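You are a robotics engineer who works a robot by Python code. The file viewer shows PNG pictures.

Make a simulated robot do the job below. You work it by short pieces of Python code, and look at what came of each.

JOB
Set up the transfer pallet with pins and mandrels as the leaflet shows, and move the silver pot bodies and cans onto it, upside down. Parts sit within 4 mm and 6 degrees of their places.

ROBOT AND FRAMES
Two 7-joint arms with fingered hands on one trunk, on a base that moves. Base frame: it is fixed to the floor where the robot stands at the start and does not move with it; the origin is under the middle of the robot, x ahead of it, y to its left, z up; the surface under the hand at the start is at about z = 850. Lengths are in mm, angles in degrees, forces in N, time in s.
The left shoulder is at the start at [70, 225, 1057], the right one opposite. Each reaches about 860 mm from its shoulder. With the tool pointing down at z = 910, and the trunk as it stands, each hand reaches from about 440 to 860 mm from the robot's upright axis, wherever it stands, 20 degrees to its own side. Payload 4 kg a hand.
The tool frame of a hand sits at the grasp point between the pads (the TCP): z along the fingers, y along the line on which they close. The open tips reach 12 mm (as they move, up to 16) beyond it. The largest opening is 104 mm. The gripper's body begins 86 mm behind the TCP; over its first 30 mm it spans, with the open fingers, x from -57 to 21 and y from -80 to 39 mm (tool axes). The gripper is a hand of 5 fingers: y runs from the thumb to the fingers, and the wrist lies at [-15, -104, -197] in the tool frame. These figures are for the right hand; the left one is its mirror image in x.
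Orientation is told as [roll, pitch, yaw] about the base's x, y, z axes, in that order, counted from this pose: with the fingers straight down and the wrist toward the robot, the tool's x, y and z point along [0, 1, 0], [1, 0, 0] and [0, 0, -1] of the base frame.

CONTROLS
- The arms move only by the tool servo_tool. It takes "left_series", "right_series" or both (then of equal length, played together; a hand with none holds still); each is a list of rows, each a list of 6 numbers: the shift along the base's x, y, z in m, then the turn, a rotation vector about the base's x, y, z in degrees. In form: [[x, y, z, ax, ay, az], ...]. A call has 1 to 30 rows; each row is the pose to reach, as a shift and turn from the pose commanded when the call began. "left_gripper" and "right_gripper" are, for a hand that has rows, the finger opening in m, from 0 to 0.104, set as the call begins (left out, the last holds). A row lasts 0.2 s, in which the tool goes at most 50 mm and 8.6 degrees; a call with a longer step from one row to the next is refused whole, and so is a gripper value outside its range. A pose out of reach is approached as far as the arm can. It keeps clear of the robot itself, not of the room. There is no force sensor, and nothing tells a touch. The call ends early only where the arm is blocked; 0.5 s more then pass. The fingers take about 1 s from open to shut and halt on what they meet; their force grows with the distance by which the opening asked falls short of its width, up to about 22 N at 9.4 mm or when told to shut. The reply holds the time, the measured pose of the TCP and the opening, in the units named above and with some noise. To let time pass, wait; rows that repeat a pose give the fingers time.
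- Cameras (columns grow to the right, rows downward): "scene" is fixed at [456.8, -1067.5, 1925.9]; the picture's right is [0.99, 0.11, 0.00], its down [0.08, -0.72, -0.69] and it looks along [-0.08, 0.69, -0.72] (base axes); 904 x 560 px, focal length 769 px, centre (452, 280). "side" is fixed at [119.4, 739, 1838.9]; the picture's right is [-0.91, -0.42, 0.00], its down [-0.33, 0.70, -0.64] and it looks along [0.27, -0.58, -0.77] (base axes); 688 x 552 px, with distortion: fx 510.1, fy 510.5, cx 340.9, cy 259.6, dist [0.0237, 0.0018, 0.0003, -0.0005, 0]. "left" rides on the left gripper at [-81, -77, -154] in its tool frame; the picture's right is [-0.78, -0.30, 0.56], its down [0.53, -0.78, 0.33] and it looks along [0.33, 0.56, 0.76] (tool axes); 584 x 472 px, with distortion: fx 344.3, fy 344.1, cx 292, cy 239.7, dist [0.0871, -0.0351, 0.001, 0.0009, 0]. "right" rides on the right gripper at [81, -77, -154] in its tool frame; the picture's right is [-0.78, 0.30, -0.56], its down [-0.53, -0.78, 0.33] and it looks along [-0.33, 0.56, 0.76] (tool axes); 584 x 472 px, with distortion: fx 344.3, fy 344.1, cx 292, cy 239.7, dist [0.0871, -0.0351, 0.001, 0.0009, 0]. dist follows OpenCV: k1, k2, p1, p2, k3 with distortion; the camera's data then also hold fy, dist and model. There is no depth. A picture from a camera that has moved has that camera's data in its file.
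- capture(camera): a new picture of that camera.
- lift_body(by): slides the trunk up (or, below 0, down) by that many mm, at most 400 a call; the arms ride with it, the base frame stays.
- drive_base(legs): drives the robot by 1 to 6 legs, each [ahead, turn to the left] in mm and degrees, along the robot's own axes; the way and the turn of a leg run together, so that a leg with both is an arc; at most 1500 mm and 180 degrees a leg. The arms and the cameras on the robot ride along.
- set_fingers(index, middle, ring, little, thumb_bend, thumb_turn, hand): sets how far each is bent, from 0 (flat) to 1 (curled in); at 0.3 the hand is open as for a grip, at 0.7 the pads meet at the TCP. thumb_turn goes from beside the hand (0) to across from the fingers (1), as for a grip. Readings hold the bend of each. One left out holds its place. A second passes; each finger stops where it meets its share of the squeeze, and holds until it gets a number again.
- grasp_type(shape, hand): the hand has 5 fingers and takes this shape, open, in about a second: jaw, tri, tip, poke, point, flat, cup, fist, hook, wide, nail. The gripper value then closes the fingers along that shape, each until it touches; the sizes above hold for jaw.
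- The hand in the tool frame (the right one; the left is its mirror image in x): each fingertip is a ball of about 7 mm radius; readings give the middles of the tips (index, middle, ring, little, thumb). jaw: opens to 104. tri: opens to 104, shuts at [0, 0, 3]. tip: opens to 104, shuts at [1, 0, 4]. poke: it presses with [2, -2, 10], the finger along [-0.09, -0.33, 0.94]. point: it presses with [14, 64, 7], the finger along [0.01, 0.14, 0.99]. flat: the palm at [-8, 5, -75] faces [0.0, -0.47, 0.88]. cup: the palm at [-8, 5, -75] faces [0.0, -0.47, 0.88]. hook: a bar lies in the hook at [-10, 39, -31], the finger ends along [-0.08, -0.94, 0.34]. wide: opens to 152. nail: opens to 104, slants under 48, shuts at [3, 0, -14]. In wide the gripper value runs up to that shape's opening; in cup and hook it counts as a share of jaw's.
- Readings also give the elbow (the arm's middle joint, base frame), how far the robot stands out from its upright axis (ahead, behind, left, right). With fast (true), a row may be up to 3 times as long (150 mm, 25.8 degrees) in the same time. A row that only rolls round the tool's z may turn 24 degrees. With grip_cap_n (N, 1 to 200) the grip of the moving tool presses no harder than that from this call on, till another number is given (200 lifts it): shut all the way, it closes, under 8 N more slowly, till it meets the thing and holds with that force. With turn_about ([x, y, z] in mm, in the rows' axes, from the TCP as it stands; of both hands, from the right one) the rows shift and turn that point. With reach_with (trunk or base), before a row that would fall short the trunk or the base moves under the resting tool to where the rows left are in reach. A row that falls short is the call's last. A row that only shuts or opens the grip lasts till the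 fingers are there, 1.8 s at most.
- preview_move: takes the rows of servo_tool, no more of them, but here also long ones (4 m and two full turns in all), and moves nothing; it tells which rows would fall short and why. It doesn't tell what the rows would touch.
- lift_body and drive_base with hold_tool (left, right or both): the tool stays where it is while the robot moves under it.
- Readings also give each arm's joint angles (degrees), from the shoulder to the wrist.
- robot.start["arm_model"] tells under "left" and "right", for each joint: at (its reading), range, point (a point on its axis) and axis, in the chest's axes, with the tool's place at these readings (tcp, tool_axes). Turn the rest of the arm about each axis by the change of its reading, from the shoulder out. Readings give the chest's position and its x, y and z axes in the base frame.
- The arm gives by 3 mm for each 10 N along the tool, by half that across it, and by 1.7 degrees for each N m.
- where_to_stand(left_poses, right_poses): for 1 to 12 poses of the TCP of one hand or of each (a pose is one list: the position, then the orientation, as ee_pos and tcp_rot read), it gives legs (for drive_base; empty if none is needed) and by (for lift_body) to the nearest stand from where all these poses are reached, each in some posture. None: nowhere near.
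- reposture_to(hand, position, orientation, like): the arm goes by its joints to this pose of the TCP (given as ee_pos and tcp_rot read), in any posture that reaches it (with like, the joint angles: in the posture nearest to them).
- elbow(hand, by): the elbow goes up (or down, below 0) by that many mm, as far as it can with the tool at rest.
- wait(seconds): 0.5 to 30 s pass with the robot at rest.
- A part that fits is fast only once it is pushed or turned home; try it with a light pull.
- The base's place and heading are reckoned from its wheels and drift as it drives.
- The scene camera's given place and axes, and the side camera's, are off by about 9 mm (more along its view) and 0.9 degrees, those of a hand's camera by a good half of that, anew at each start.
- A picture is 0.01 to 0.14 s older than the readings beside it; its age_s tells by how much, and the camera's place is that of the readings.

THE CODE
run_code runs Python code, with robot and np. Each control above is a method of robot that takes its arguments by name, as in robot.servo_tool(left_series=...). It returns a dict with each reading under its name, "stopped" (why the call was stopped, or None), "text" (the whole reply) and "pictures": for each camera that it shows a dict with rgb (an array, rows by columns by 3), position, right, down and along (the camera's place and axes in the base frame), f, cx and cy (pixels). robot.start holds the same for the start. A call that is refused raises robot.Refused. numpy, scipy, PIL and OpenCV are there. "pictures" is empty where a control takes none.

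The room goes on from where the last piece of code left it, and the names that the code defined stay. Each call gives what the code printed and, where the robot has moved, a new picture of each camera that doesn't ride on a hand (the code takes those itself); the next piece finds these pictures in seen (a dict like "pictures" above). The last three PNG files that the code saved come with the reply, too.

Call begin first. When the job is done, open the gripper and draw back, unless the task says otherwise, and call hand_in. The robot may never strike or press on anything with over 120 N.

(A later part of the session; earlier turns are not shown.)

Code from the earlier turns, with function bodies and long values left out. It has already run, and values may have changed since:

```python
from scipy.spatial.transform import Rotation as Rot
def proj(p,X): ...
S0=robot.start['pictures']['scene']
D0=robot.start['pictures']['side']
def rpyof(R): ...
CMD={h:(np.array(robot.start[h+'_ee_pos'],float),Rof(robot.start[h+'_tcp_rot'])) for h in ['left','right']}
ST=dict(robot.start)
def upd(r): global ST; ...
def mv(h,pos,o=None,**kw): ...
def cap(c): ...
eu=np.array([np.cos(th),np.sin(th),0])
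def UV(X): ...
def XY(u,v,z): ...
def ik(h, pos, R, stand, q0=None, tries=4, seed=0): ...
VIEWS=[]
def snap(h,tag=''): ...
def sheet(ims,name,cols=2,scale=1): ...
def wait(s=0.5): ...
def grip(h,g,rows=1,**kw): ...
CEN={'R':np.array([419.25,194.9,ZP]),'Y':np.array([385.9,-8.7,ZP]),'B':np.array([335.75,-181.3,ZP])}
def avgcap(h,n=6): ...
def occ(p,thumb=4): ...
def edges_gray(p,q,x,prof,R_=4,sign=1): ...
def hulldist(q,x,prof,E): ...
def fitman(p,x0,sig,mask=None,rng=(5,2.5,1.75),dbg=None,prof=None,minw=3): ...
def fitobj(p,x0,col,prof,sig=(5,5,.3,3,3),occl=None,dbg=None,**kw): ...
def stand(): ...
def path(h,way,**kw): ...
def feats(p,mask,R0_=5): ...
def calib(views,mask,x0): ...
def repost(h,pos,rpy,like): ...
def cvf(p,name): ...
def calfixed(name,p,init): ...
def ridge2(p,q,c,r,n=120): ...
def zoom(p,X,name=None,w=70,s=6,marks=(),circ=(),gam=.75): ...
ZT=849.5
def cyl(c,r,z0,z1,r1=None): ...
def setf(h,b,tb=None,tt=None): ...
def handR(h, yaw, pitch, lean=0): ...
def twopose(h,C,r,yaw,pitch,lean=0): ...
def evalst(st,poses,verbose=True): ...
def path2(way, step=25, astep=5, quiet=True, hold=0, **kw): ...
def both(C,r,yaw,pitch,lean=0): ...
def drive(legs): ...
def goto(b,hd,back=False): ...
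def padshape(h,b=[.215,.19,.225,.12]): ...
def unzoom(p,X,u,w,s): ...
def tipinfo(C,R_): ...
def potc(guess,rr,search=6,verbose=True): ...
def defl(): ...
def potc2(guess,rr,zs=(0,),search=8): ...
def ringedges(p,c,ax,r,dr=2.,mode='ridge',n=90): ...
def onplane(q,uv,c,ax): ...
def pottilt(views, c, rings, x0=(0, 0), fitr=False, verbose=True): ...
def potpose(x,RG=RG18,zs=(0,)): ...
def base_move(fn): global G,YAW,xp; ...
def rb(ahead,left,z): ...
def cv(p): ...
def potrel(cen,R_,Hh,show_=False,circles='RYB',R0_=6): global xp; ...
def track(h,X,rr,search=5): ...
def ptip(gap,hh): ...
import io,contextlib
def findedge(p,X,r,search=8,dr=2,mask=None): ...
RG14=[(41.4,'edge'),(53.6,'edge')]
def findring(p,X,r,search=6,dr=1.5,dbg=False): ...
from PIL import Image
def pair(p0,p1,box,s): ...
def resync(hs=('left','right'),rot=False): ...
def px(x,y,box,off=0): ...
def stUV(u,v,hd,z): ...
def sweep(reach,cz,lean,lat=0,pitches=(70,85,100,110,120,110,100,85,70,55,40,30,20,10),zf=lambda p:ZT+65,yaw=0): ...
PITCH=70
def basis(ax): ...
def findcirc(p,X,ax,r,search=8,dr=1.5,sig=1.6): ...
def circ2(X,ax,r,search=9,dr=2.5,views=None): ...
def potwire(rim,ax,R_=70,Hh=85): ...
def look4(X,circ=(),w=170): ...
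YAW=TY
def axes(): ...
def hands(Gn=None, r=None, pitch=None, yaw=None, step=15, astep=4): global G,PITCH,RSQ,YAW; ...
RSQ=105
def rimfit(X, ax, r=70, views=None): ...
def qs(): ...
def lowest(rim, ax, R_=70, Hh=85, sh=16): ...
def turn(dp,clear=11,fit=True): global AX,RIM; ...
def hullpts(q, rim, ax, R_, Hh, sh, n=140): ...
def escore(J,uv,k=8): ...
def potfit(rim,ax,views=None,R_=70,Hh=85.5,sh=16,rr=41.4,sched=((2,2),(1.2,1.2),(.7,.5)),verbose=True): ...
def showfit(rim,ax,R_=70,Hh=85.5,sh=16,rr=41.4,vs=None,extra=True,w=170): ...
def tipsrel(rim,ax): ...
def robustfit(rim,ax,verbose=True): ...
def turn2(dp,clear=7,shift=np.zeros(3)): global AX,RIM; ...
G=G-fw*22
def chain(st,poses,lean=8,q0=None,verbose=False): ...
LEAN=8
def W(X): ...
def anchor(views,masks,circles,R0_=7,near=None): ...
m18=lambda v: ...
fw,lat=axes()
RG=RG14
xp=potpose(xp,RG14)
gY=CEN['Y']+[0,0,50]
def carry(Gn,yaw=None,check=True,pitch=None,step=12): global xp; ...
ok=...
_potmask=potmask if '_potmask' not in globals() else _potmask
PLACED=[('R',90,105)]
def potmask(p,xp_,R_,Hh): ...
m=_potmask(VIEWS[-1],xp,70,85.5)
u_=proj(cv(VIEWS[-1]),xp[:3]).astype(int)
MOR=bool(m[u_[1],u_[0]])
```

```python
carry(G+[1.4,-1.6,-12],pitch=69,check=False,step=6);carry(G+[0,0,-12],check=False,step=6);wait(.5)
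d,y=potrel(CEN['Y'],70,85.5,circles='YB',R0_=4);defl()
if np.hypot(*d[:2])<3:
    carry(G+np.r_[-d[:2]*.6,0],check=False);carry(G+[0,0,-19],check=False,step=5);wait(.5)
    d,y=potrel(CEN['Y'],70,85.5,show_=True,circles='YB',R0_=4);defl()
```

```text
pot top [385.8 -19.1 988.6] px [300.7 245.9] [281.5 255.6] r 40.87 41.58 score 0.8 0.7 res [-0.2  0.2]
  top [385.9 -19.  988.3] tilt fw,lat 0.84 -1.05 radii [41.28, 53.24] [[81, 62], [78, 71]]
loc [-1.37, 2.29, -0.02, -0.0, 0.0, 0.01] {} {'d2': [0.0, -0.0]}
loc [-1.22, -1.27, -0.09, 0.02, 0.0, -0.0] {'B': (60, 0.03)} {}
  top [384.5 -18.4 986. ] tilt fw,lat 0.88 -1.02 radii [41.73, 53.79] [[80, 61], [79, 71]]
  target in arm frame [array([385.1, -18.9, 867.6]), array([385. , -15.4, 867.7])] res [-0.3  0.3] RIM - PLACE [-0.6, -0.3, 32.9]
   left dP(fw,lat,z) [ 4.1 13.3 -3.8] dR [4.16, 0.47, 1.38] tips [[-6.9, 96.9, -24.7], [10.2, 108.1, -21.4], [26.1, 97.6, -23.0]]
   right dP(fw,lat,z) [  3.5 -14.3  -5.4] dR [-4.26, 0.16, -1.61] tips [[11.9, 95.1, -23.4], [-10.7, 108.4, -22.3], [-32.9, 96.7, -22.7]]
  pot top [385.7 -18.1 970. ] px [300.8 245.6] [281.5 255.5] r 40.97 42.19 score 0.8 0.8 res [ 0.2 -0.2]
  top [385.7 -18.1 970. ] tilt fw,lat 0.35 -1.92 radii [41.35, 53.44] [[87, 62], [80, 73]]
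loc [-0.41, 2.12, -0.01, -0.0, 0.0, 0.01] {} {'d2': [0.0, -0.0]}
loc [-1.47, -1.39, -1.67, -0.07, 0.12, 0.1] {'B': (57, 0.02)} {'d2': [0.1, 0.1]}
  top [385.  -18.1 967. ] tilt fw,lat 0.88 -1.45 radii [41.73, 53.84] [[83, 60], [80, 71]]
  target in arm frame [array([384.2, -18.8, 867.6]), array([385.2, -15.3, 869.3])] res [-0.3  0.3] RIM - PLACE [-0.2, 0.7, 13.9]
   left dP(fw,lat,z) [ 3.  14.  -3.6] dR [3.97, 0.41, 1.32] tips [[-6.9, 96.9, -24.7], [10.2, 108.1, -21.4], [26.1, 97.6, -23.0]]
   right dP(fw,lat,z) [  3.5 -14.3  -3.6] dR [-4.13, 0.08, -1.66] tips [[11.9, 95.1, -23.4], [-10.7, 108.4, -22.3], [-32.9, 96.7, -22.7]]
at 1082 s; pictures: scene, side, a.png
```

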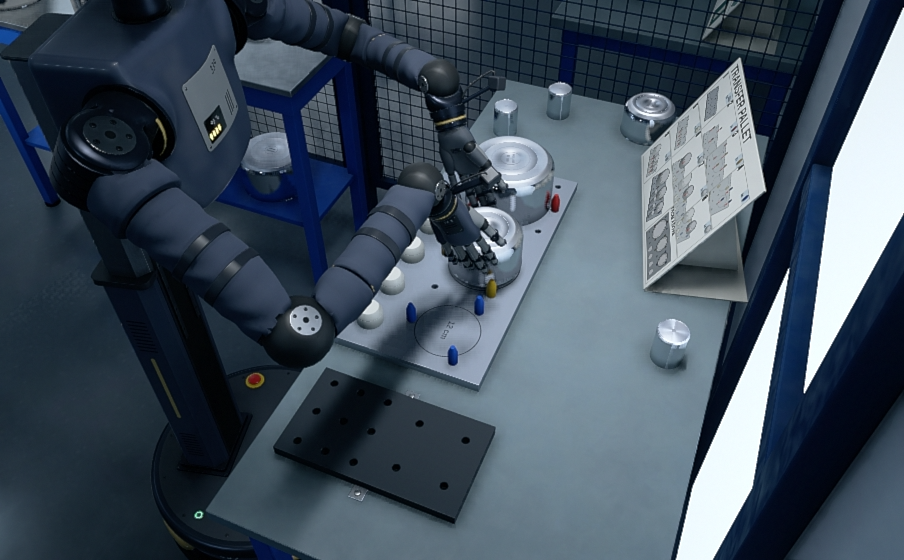

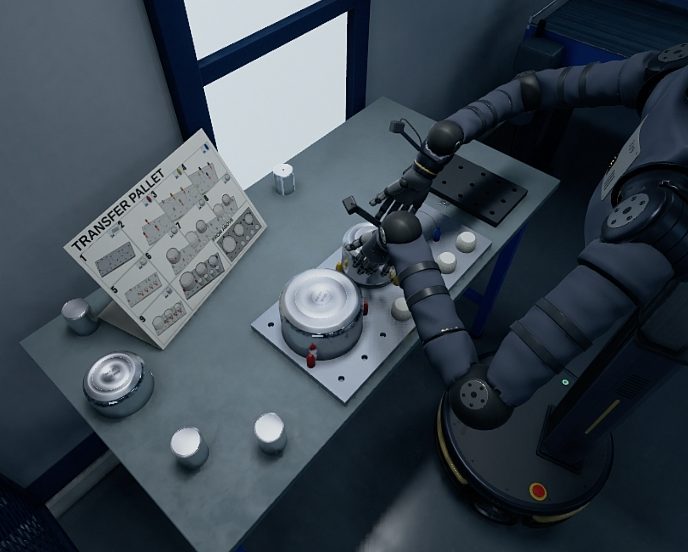

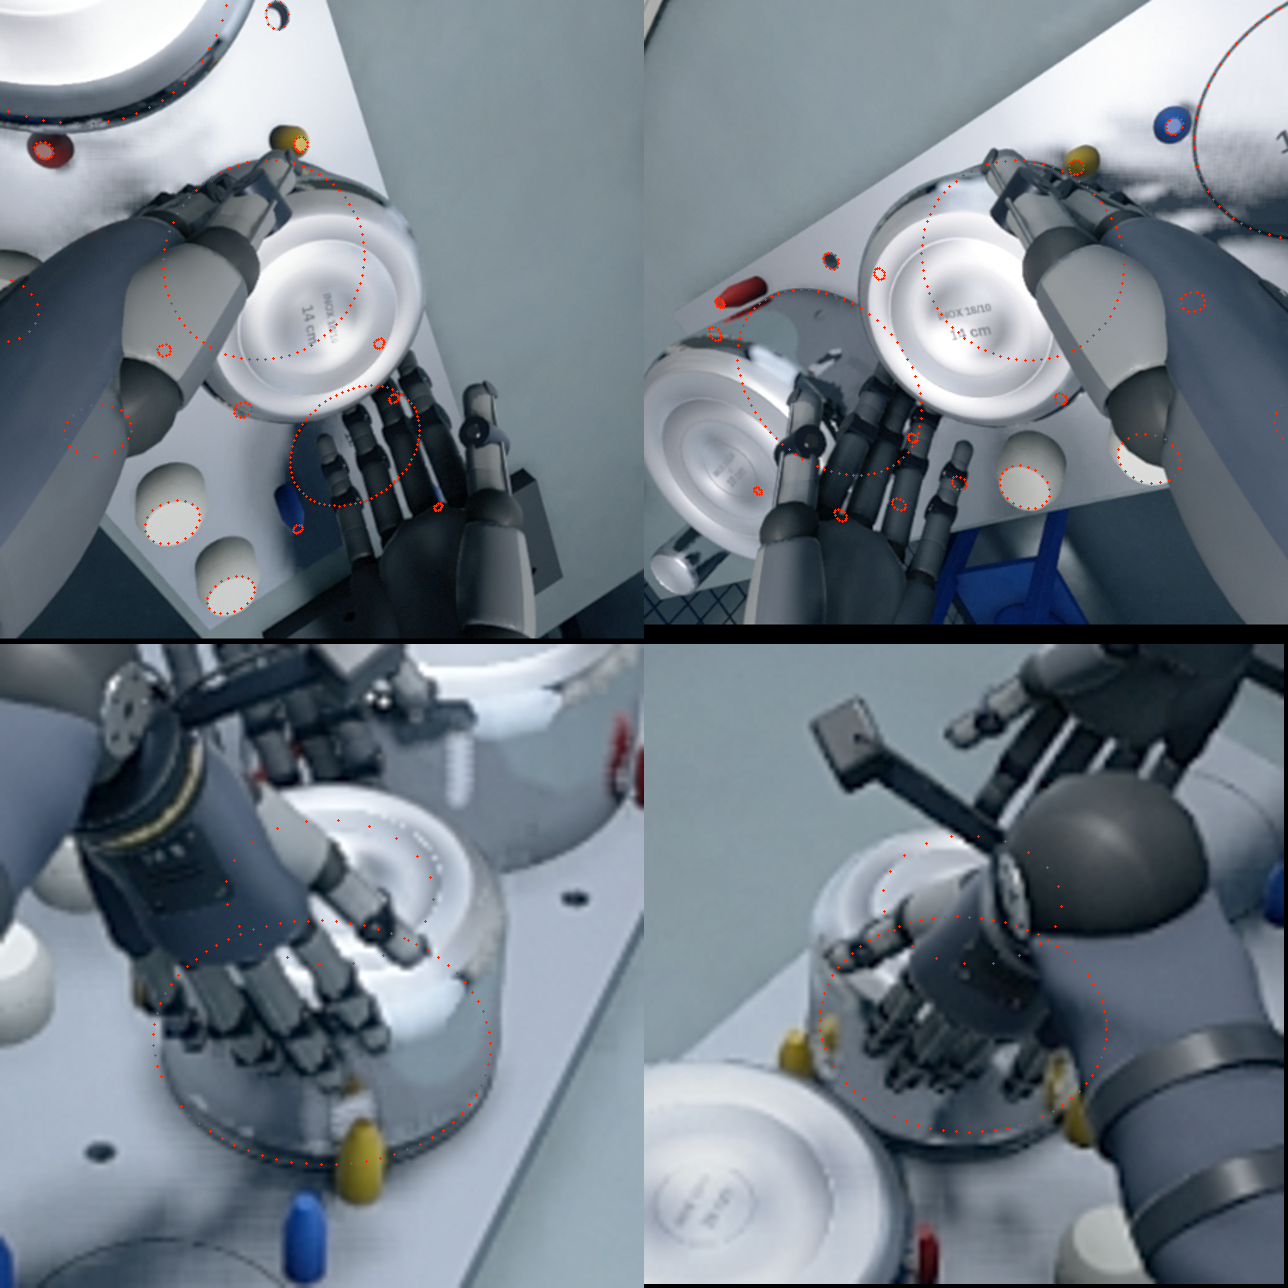

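```python
def rel14():
    with contextlib.redirect_stdout(io.StringIO()): d,y=potrel(CEN['Y'],70,85.5,circles='YB',R0_=4)
    top_=y[:3]-CEN['Y'];print('  r',RSQ,'top-place',np.round(top_,1).tolist(),'rim',np.round(d,1).tolist(),'tilt',np.round(y[3:5],1).tolist());return (top_[:2]+d[:2])/2
carry(G+[0,0,-10],check=False,step=4);carry(G+[0,0,-6],check=False,step=3);wait(.5);xp[2]+=2;e=rel14()
fw,lat=axes()
for r_ in (54,61):
    hands(G+np.r_[-e*.7,-1.2]+fw*.8,r=r_);wait(.5);e=rel14()
for h in ('left','right'): upd(robot.set_fingers(index=0,ring=0,hand=h))
e=rel14()
for r_ in (65,69):
    hands(G+np.r_[-e*.7,0]+fw*.5,r=r_);wait(.5);e=rel14()
defl()
```

```text
r 47 top-place [0.6, -0.2, 86.4] rim [-0.2, -0.1, 0.9] tilt [0.5, -0.1]
  r 54 top-place [1.2, -1.2, 87.9] rim [0.3, -1.7, 2.4] tilt [0.6, 0.3]
  r 61 top-place [0.9, -0.8, 87.3] rim [0.3, -1.0, 1.8] tilt [0.4, 0.1]
  r 61 top-place [1.6, 0.8, 86.3] rim [0.9, 0.7, 0.8] tilt [0.4, 0.1]
  r 65 top-place [0.8, 0.2, 86.3] rim [0.4, 0.1, 0.8] tilt [0.2, 0.1]
  r 69 top-place [-1.2, 0.8, 86.8] rim [-1.2, 0.2, 1.3] tilt [0.0, 0.4]
   left dP(fw,lat,z) [0.3 4.  0.3] dR [1.07, -0.02, 0.32] tips [[-7.7, 94.3, -22.1], [10.2, 104.0, -18.1], [26.1, 96.7, -23.4]]
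   right dP(fw,lat,z) [-0.8 -1.4 -0.5] dR [-1.36, -0.04, -0.61] tips [[12.4, 94.1, -21.1], [-10.6, 102.8, -17.0], [-33.4, 97.7, -23.9]]
at 1093 s; pictures: scene, side
```

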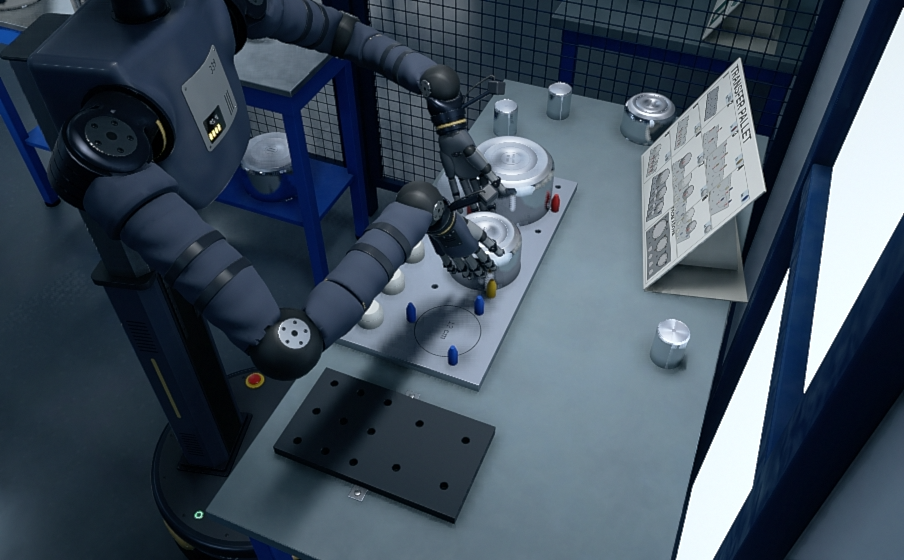

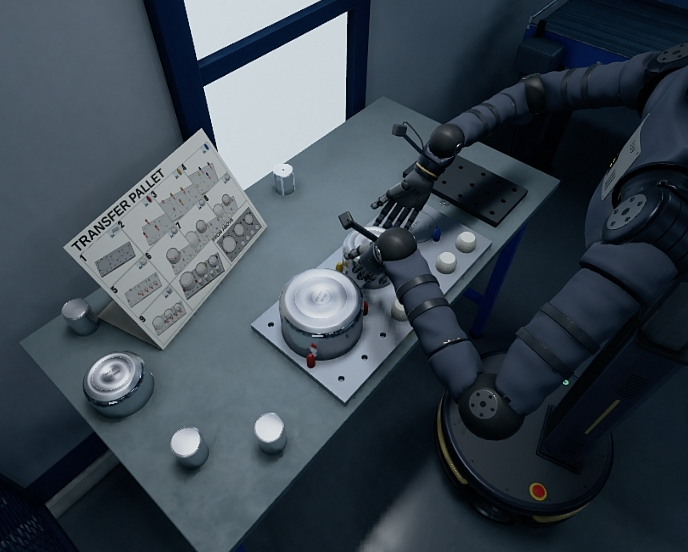

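```python
hands(G+[1.5,-.5,0],r=74);hands(G+[0,0,2],r=80);wait(.5);e=rel14()
for h in ('left','right'): upd(robot.grasp_type(shape='flat',hand=h))
hands(G+[0,0,4],r=82);e=rel14()
hands(G+[0,0,75],r=83,step=10);hands(G+[0,0,25],r=130);wait(.5)
d,y=potrel(CEN['Y'],70,85.5,show_=True,circles='YB',R0_=4);qs()
```

```text
r 80 top-place [-0.7, 1.8, 85.5] rim [-1.0, 1.3, -0.0] tilt [0.2, 0.4]
  r 82 top-place [-0.6, 1.7, 85.5] rim [-0.9, 1.4, -0.0] tilt [0.2, 0.2]
  pot top [383.3 -16.3 957. ] px [298.  237.8] [281.2 248.1] r 41.83 41.72 score 0.8 0.8 res [ 0.6 -0.7]
  top [383.3 -16.2 957.8] tilt fw,lat -0.14 0.17 radii [41.62, 53.79] [[86, 70], [78, 80]]
loc [1.21, 3.33, -1.33, 0.21, 0.03, 0.06] {'B': (60, 0.1)} {'d5': [-0.1, 1.1], 'd6': [0.2, 0.9]}
loc [-2.02, -1.53, -1.34, -0.18, 0.15, 0.13] {'B': (92, 0.03)} {'d2': [0.1, 0.1], 'd5': [-0.0, 0.0]}
  top [382.9 -15.3 953.2] tilt fw,lat -0.09 0.16 radii [41.97, 54.12] [[87, 72], [85, 79]]
  target in arm frame [array([382.5, -20. , 869.2]), array([386. , -15.2, 869.2])] res [-0.5  0.5] RIM - PLACE [-0.7, 1.1, 0.1]
  p 69 L [31.0, 61.1, -29.0, 117.0, -98.2, 68.9, -53.4] R [63.0, 34.5, -67.6, 109.5, 68.9, -64.3, 147.9] elb z 1184.7 1198.1 chest 1321.0
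at 1102 s; pictures: scene, side, a.png
```

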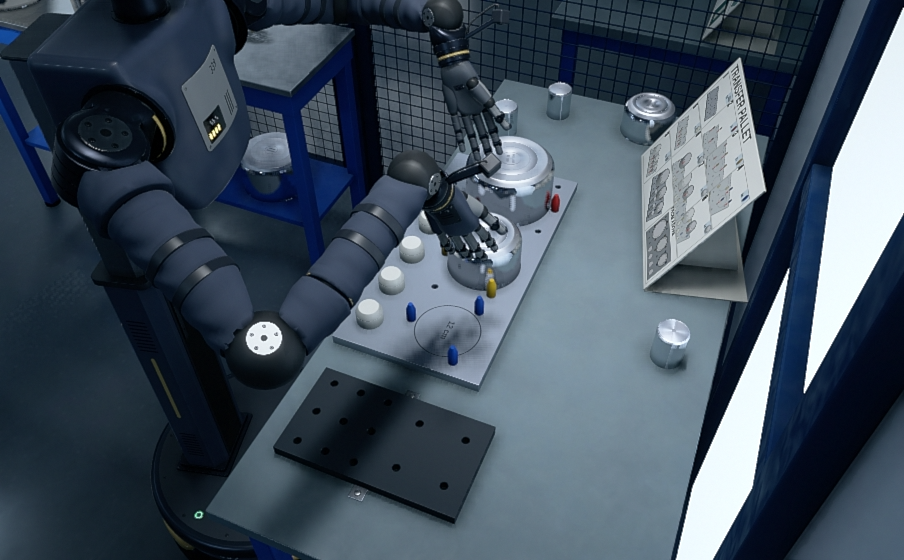

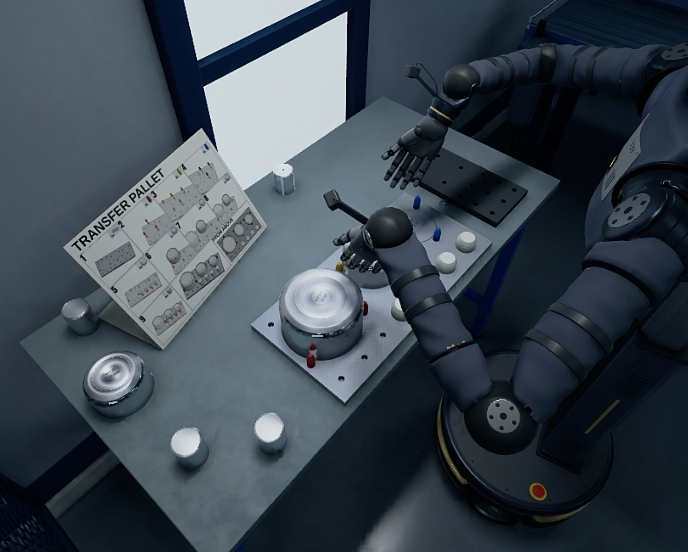

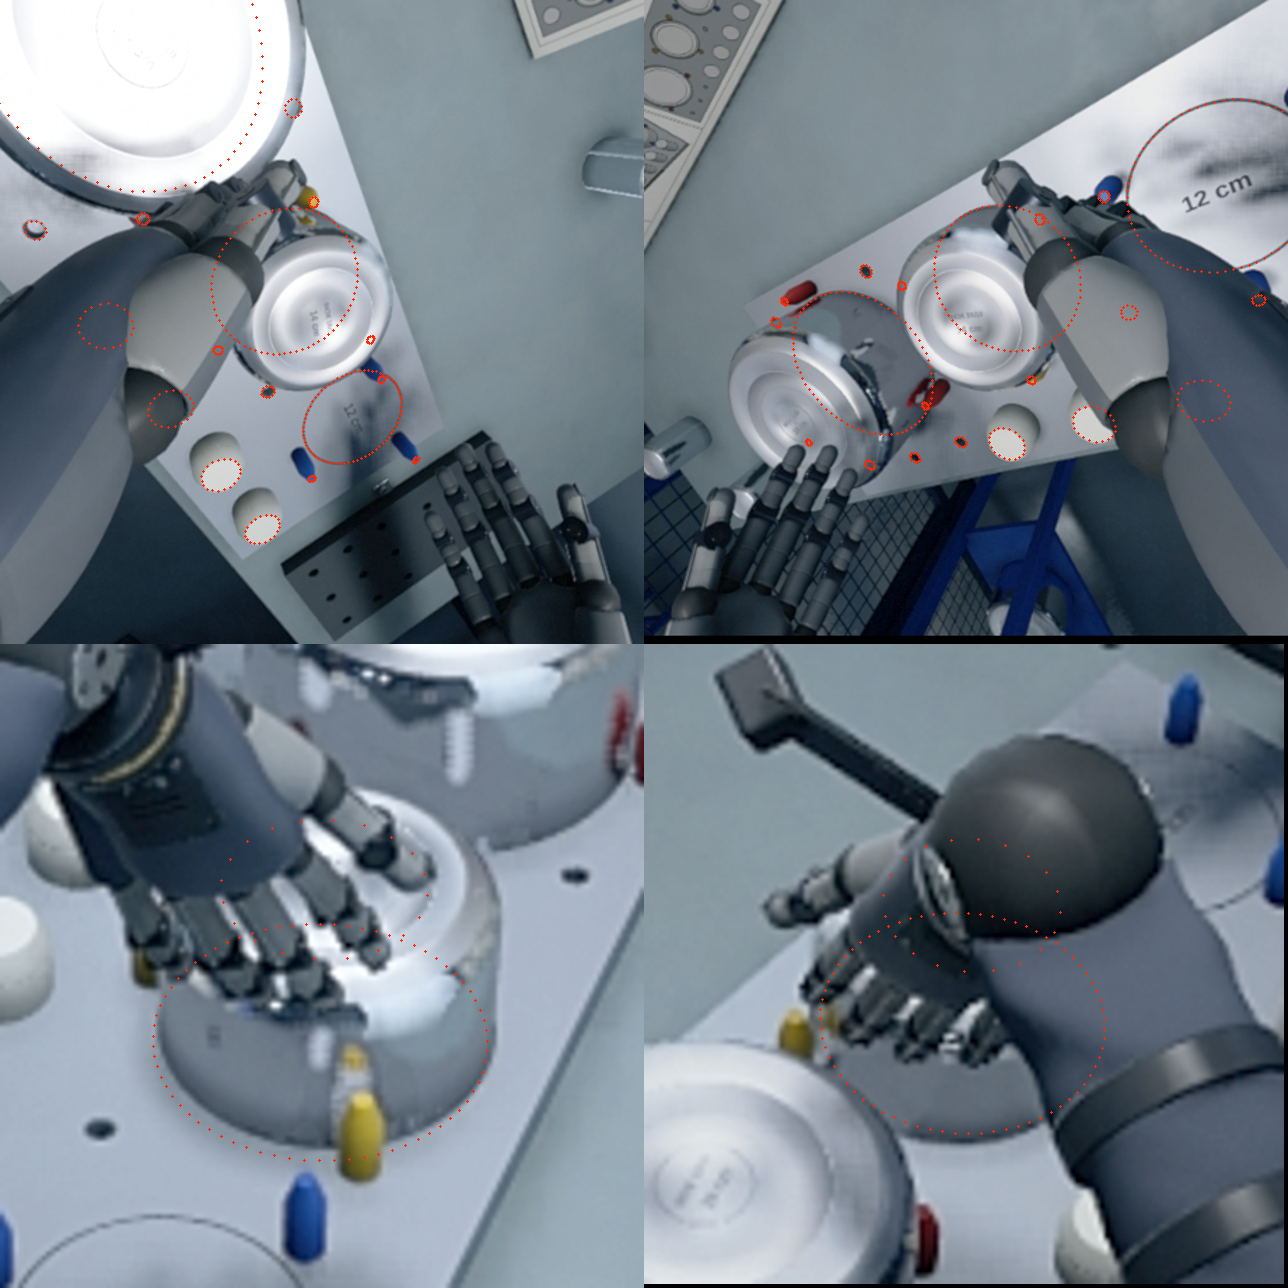

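```python
PLACED.append(('Y',70,85.5))
def XYv(a): return XY(a[0],a[1],a[2])
Lnow=np.array([XYv(a) for a in [(720.4,603.6,1113.6),(818.7,195.1,1112.3),(574.7,569.3,853),(672.6,162.4,854.5)]])
Lwas=np.array([XYv(a) for a in [(717.2,562.9,1113.5),(708.9,143.3,1110.9),(566.8,566.6,854.5),(557.8,149.5,854.1)]])
def rigid2(A,B):
    a,b=A[:,:2]-A[:,:2].mean(0),B[:,:2]-B[:,:2].mean(0);th=np.degrees(np.arctan2((a[:,0]*b[:,1]-a[:,1]*b[:,0]).sum(),(a*b).sum()));return th,np.r_[B[:,:2].mean(0)-A[:,:2].mean(0),0]
print(rigid2(Lnow,Lwas))
def leafpose(L,tilt=35,up=125,inn=20):
    TL_,TR_,BL_,BR_=[W(x) for x in L];e=(TL_+BL_-TR_-BR_);e[2]=0;e/=np.linalg.norm(e);s=TL_+TR_-BL_-BR_;s-=e*(s@e);s/=np.linalg.norm(s);n=np.cross(e,s)
    n=n if n[2]<0 else -n
    z=e*np.cos(np.radians(tilt))-s*np.sin(np.radians(tilt));return BR_+s*up+e*inn+n*2,np.c_[np.cross(n,z),n,z]
Pa,Ra=leafpose(Lnow);Pb,Rb=leafpose(Lwas);print(UV(Pa),rpyof(Ra),UV(Pb),rpyof(Rb))
for u,v,hd in [(40,100,0),(40,200,-16),(40,200,-5),(30,300,-16),(30,0,10)]:
  for cz in (1250,1320):
    st=stUV(u,v,hd,cz);q=np.array(ST['right_joint angles']);o=[]
    for P,R in ((Pa-Ra[:,2]*90,Ra),(Pa,Ra),(Pb,Rb),(Pb-Rb[:,2]*90,Rb)):
        e,m,q=ik('right',P,R,st,q0=q,tries=1);o.append((round(e,1),m))
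    print(u,v,hd,cz,o,np.round(q))
```

```text
(np.float64(-14.724858294342864), array([-64.1, -10. ,   0. ]))
[731.8 183.8 961.7] [55. 30. -3.] [624.1 156.6 961. ] [ 55.   30.3 -17.8]
40 100 0 1250 [(np.float64(0.0), 39), (np.float64(0.0), 48), (np.float64(0.0), 45), (np.float64(0.0), 45)] [ 44.  54. -46.  99.  80. -54.  79.]
40 100 0 1320 [(np.float64(0.0), 27), (np.float64(0.0), 40), (np.float64(0.0), 52), (np.float64(0.0), 51)] [ 34.  49. -41.  93.  76. -50.  72.]
40 200 -16 1250 [(np.float64(21.9), 5), (np.float64(0.2), 13), (np.float64(0.0), 57), (np.float64(0.0), 54)] [ 55.  40. -52.  82.  89. -61.  60.]
40 200 -16 1320 [(np.float64(32.4), 5), (np.float64(13.5), 5), (np.float64(0.0), 53), (np.float64(0.0), 57)] [ 46.  36. -48.  77.  85. -58.  52.]
40 200 -5 1250 [(np.float64(0.0), 25), (np.float64(0.0), 47), (np.float64(0.0), 47), (np.float64(0.0), 51)] [ 41.  56. -39.  93.  90. -58.  63.]
40 200 -5 1320 [(np.float64(4.2), 6), (np.float64(0.0), 35), (np.float64(0.0), 54), (np.float64(0.0), 57)] [ 32.  50. -34.  87.  86. -56.  55.]
30 300 -16 1250 [(np.float64(37.5), 5), (np.float64(7.8), 6), (np.float64(0.0), 56), (np.float64(0.0), 47)] [ 53.  45. -45.  73.  97. -68.  44.]
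30 300 -16 1320 [(np.float64(47.5), 5), (np.float64(21.8), 5), (np.float64(0.0), 58), (np.float64(0.0), 49)] [ 46.  40. -40.  67.  93. -66.  37.]
30 0 10 1250 [(np.float64(0.0), 46), (np.float64(0.0), 50), (np.float64(0.0), 45), (np.float64(0.0), 42)] [ 38.  53. -39. 102.  68. -55.  92.]
30 0 10 1320 [(np.float64(0.0), 36), (np.float64(0.0), 41), (np.float64(0.0), 52), (np.float64(0.0), 47)] [ 28.  46. -32.  97.  63. -53.  84.]
at 1102 s; pictures: none, as the robot has not moved
```

```python
def tuck(z=1080,reach=530,r=140):
    global LEAN
    hands(G*[1,1,0]+[0,0,max(G[2],z-20)]);hands(rb(reach,0,z),r,65,yaw=stand()[2]+4,step=25)
def go(u,v,hd,back=False):
    s0=stand();tgt=W(XY(u,v,0))[:2];dv=tgt-np.array(s0[:2]);dist=float(np.linalg.norm(dv));h1=np.degrees(np.arctan2(dv[1],dv[0]))
    if back: h1+=180;dist=-dist
    wrap=lambda a:float((a+180)%360-180)
    legs=[l for l in ([0,wrap(h1-s0[2])],[dist,0],[0,wrap(hd-h1)]) if abs(l[0])+abs(l[1])>.3];print(np.round(legs,1).tolist())
    base_move(lambda:robot.drive_base(legs=legs));resync(rot=True)
tuck();qs()
go(30,0,10);base_move(lambda:robot.lift_body(by=-30));resync(rot=True)
upd(robot.grasp_type(shape='tri',hand='right'));grip('right',44,grip_cap_n=12)
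mv('right',Pa-Ra[:,2]*110+[0,0,50]-eu*60 if len(eu)==3 else None,Ra)
mv('right',Pa-Ra[:,2]*90,Ra);wait(.5)
p=snap('right');Ln=[W(x) for x in Lnow]
edge=[np.linspace(Ln[3],Ln[1],40),np.linspace(Ln[3],Ln[2],40),Pa[None]]
sheet([zoom(p,Pa,w=230,s=1.75,circ=edge),zoom(cap('scene'),Pa,w=130,s=3)],'a.png');qs()
```

```text
p 65 L [46.1, 46.1, -37.6, 125.1, -110.8, 79.5, -33.5] R [63.9, 56.9, -59.4, 118.5, 84.5, -63.2, 135.2] elb z 1164.0 1240.2 chest 1316.2
[[0.0, 30.5], [201.4, 0.0], [0.0, -17.1]]
stopped None (23.8, -10.7, 10.4, 1316.4) G [ 545.1   85.  1080.2] yaw 14.4
stopped None (23.8, -10.7, 10.4, 1287.1) G [ 545.1   85.  1050.9] yaw 14.4
right t 1116.6 pos [ 724.3  -98.4 1066.2] rot [55.3 30.  -2.9] gap 43.9 err [ 1.1 -0.7 -0.2] elbow [ 393.3 -394.3 1182. ] chest [  25.4  -10.3 1287.2]
right t 1117.4 pos [ 776.   -97.3 1007.9] rot [55.3 30.  -2.9] gap 43.9 err [-0.1  0.   1.5] elbow [ 422.7 -325.  1170.9] chest [  24.    -8.9 1287.7]
  p 65 L [46.1, 46.0, -37.6, 124.9, -110.8, 79.4, -33.6] R [63.5, 32.0, -52.8, 42.5, 97.3, -59.7, 38.1] elb z 1135.0 1169.8 chest 1287.7
at 1118 s; pictures: scene, side, a.png
```

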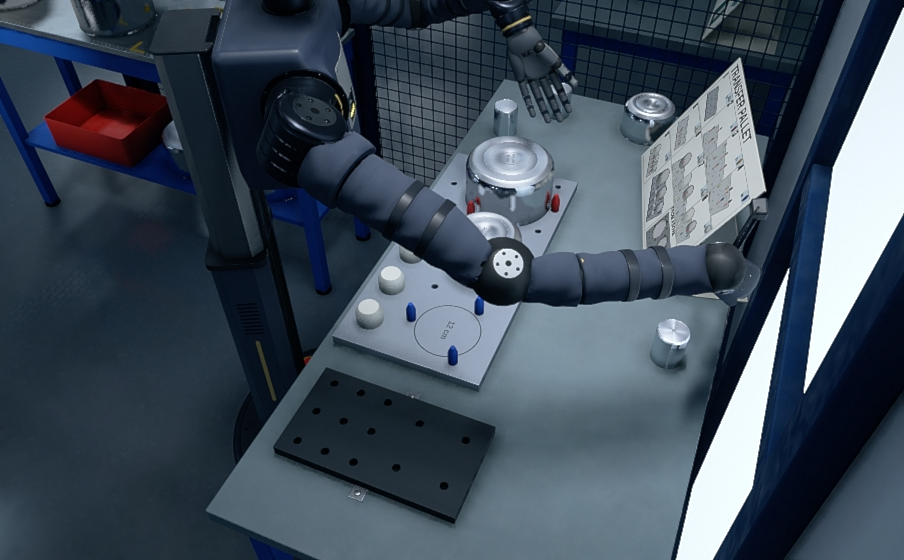

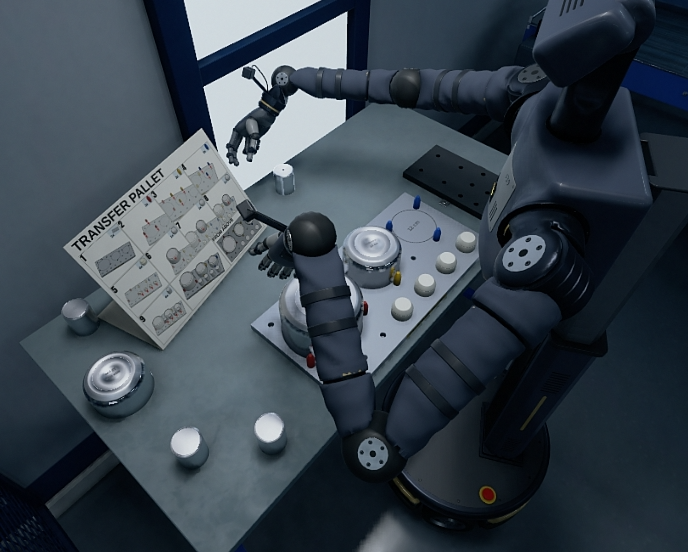

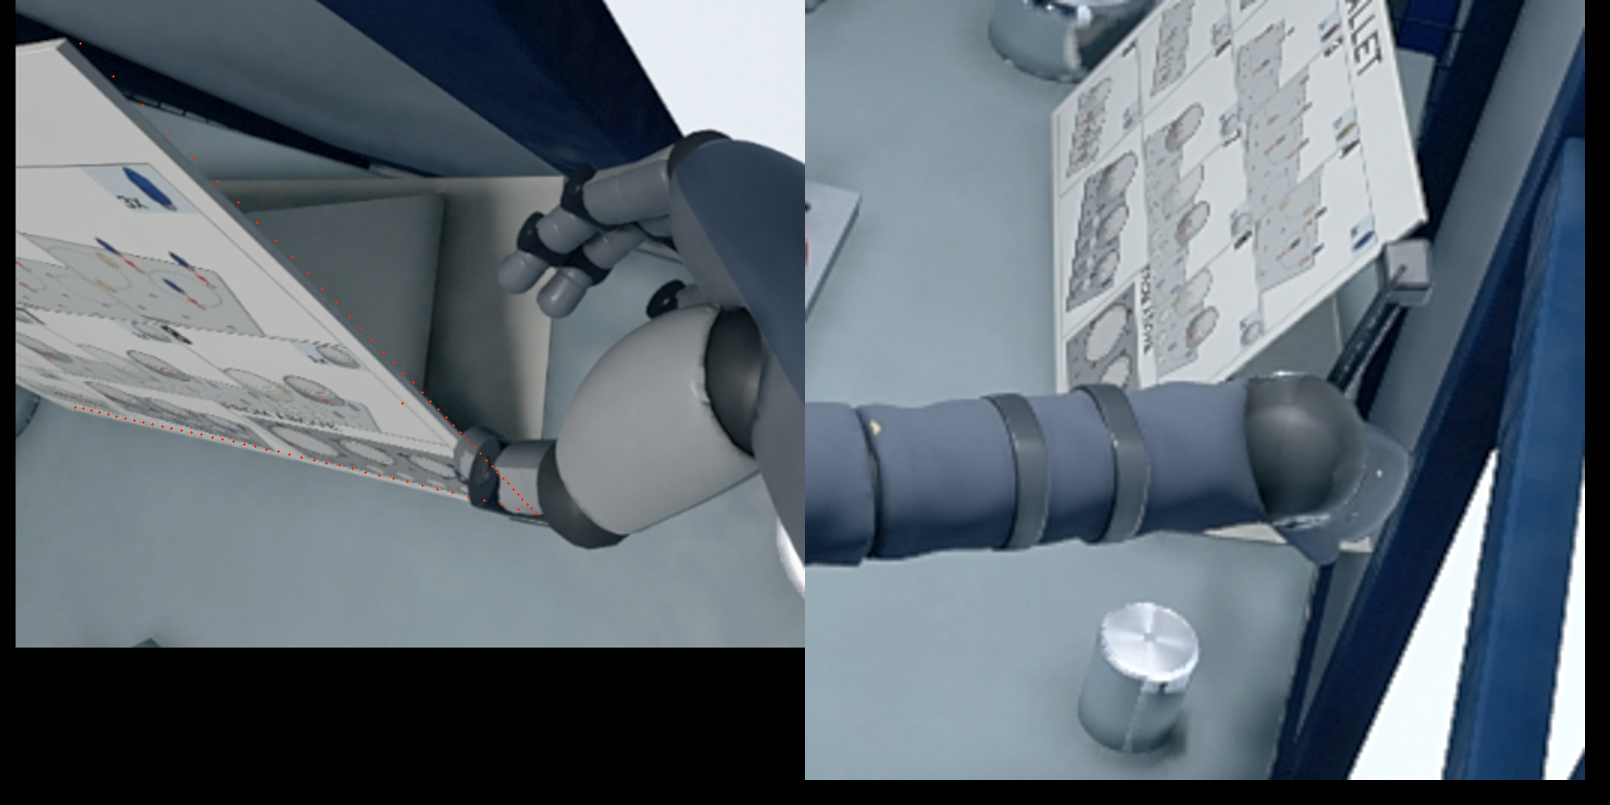

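```python
off=-Ra[:,1]*3
mv('right',Pa+off-Ra[:,2]*40,Ra);mv('right',Pa+off,Ra);wait(.5)
p=snap('right');i1=zoom(p,Pa,w=200,s=2)
grip('right',0,grip_cap_n=12);wait(.5);print('gap',ST['right_finger_gap'])
def leafway(s): return (Pa+off+(Pb-Pa)*s,Rot.from_rotvec(Rot.from_matrix(Rb@Ra.T).as_rotvec()*s).as_matrix()@Ra)
def slowmove(h,way):
    rows=[[float(v) for v in np.r_[(P-CMD[h][0])/1000,Rot.from_matrix(R@CMD[h][1].T).as_rotvec(degrees=True)]] for P,R in way]
    r=upd(robot.servo_tool(**{h+'_series':rows}));CMD[h]=way[-1]
    if r['stopped'] or 'out of reach' in r['text']: print(r['text']);raise RuntimeError('short')
slowmove('right',[leafway(s) for s in np.linspace(0,.5,12)[1:]]);wait(.5)
p=snap('right');sc,sd=cap('scene'),cap('side')
sheet([i1,zoom(p,CMD['right'][0],w=200,s=2),zoom(sc,Lwas.mean(0),w=170,s=2.3,circ=[Lwas,Lnow]),zoom(sd,Lwas.mean(0),w=140,s=2.8,circ=[Lwas,Lnow])],'a.png')
```

```text
right t 1118.7 pos [762.9 -55.7 982.9] rot [55.1 30.  -3.1] gap 43.9 err [ 1.6 -0.2 -0.2] elbow [ 419.8 -321.1 1157.7] chest [  25.4   -9.4 1287.4]
right t 1119.4 pos [752.3 -24.4 962.2] rot [55.1 29.9 -2.9] gap 43.9 err [ 0.7 -2.2 -1. ] elbow [ 418.1 -308.7 1145.7] chest [  23.5   -9.6 1288.9]
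gap 0.0
at 1126 s; pictures: scene, side, a.png
```

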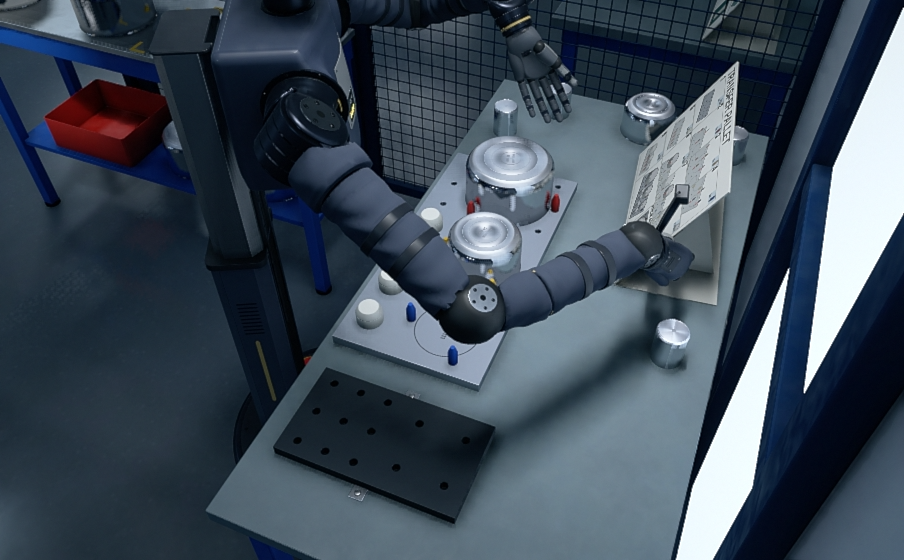

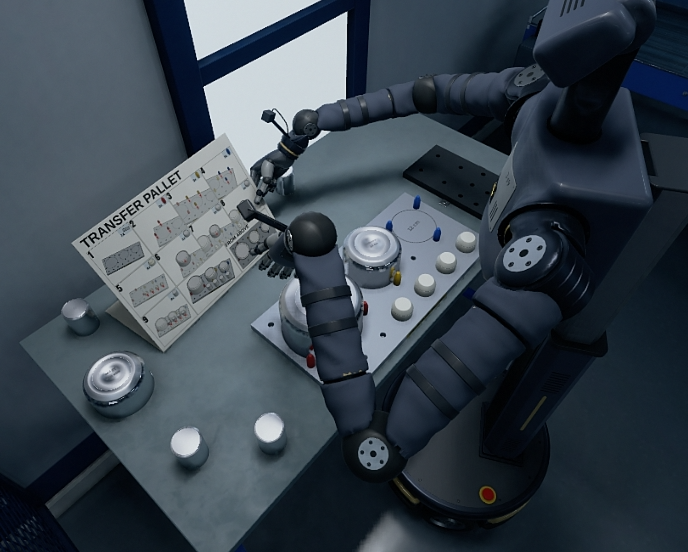

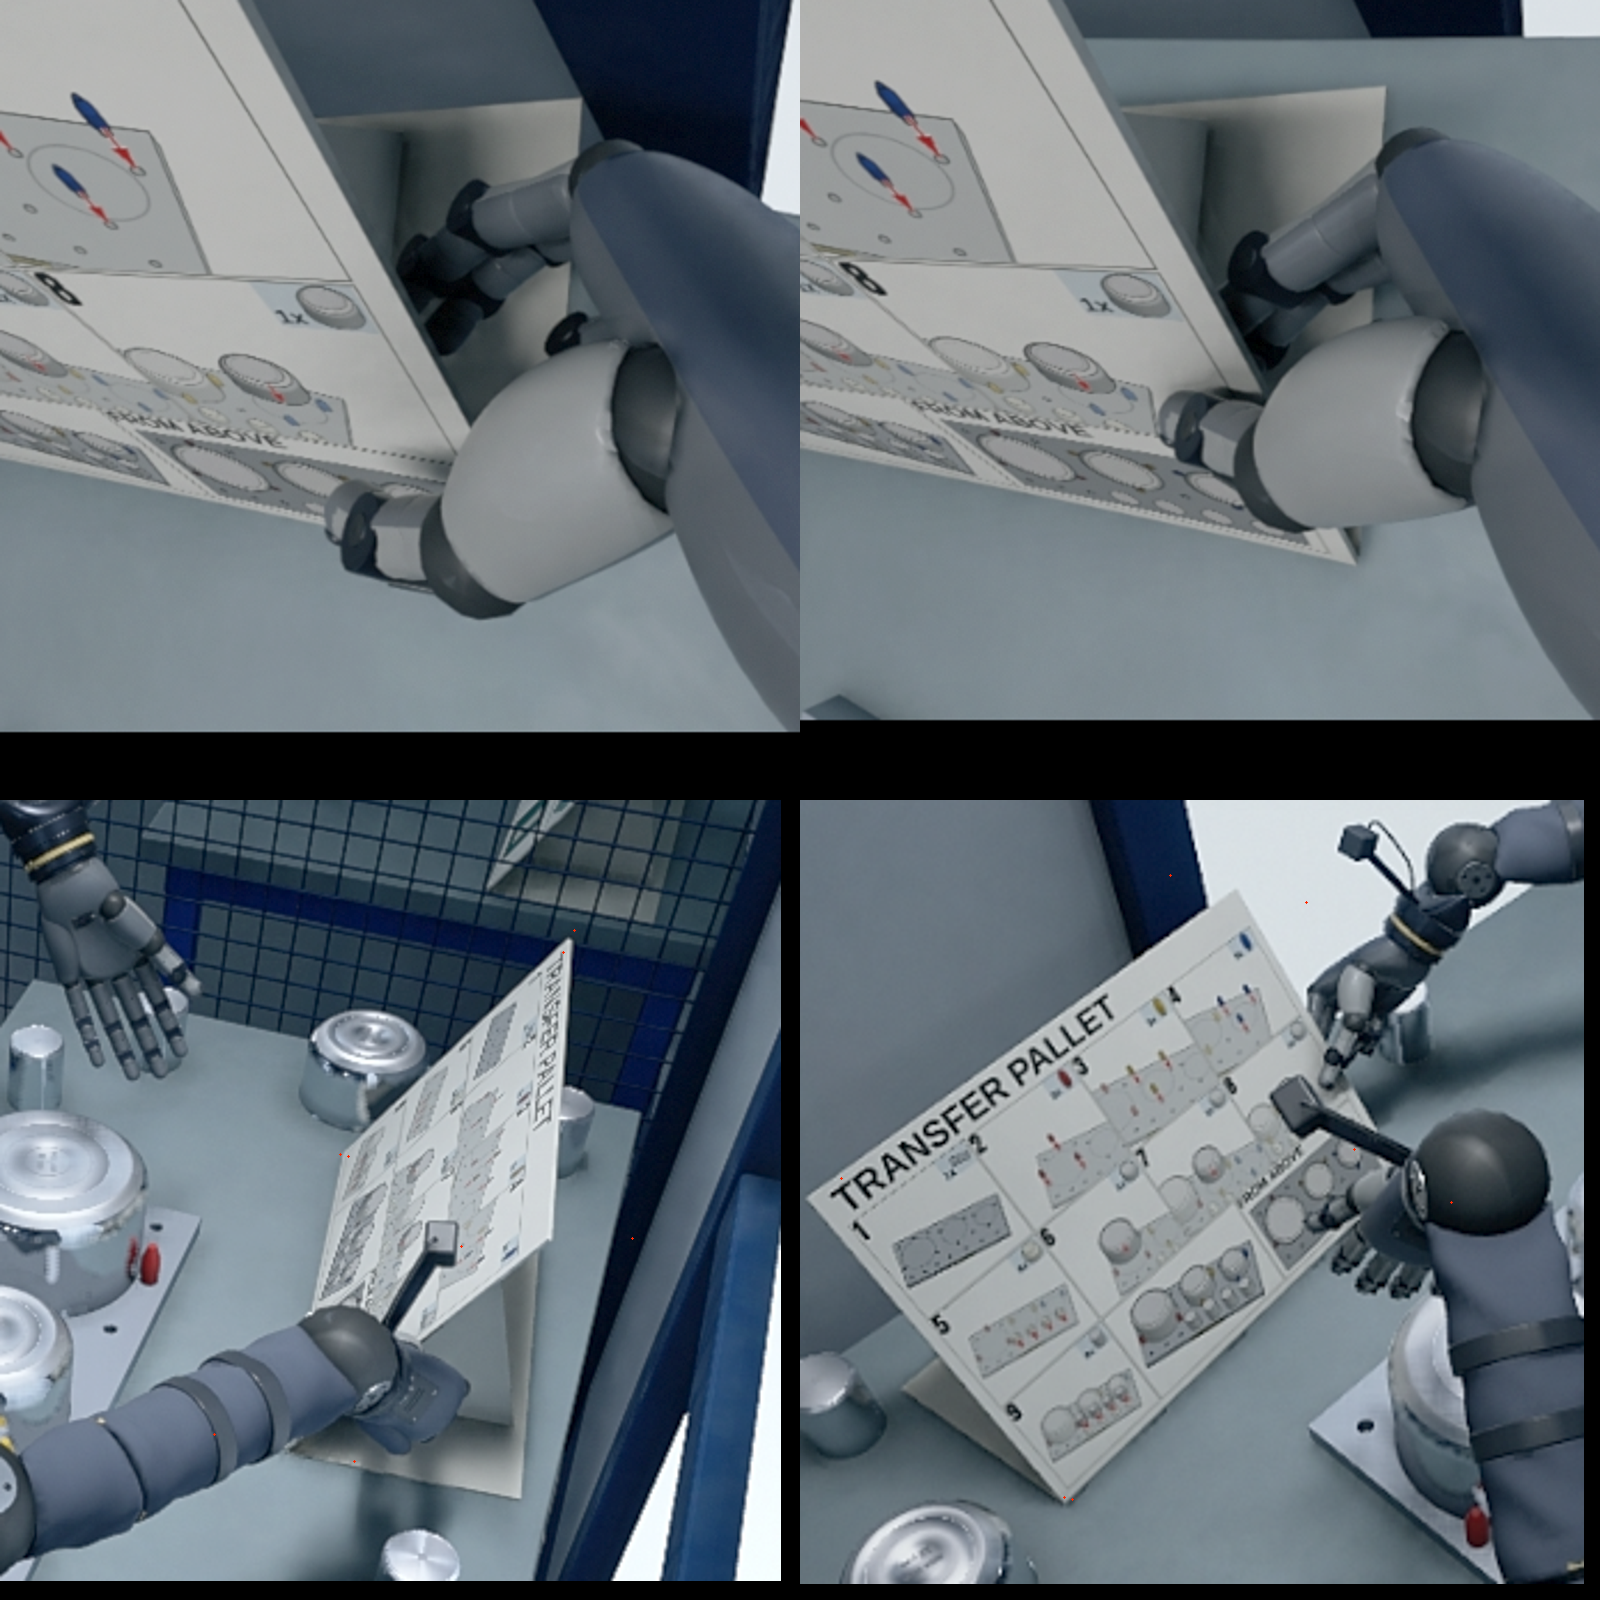

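```python
slowmove('right',[leafway(s) for s in np.linspace(.5,1,12)[1:]]);wait(.5)
grip('right',44);wait(.5)
mv('right',Pb+off-Rb[:,2]*110,Rb);mv('right',Pb+off-Rb[:,2]*130+[-60,0,60],Rb);wait(.5)
sc,sd=cap('scene'),cap('side')
Image.fromarray(pair(S0,sc,(480,40,800,400),2.6)).save('a.png')
Image.fromarray(pair(D0,sd,(20,110,360,450),2.6)).save('b.png')
```

```text
right t 1131.9 pos [ 644.6 -115.6 1016. ] rot [ 55.1  30.3 -17.6] gap 43.1 err [ 1.2 -0.9 -1. ] elbow [ 325.  -468.6 1186.1] chest [  24.3  -10.7 1284.5]
right t 1133.1 pos [ 584.8 -133.3 1086. ] rot [ 54.9  30.5 -17.8] gap 43.1 err [ 0.9 -1.3 -0.9] elbow [ 282.  -506.4 1228.2] chest [  25.5   -9.9 1285.9]
at 1134 s; pictures: scene, side, a.png, b.png
```

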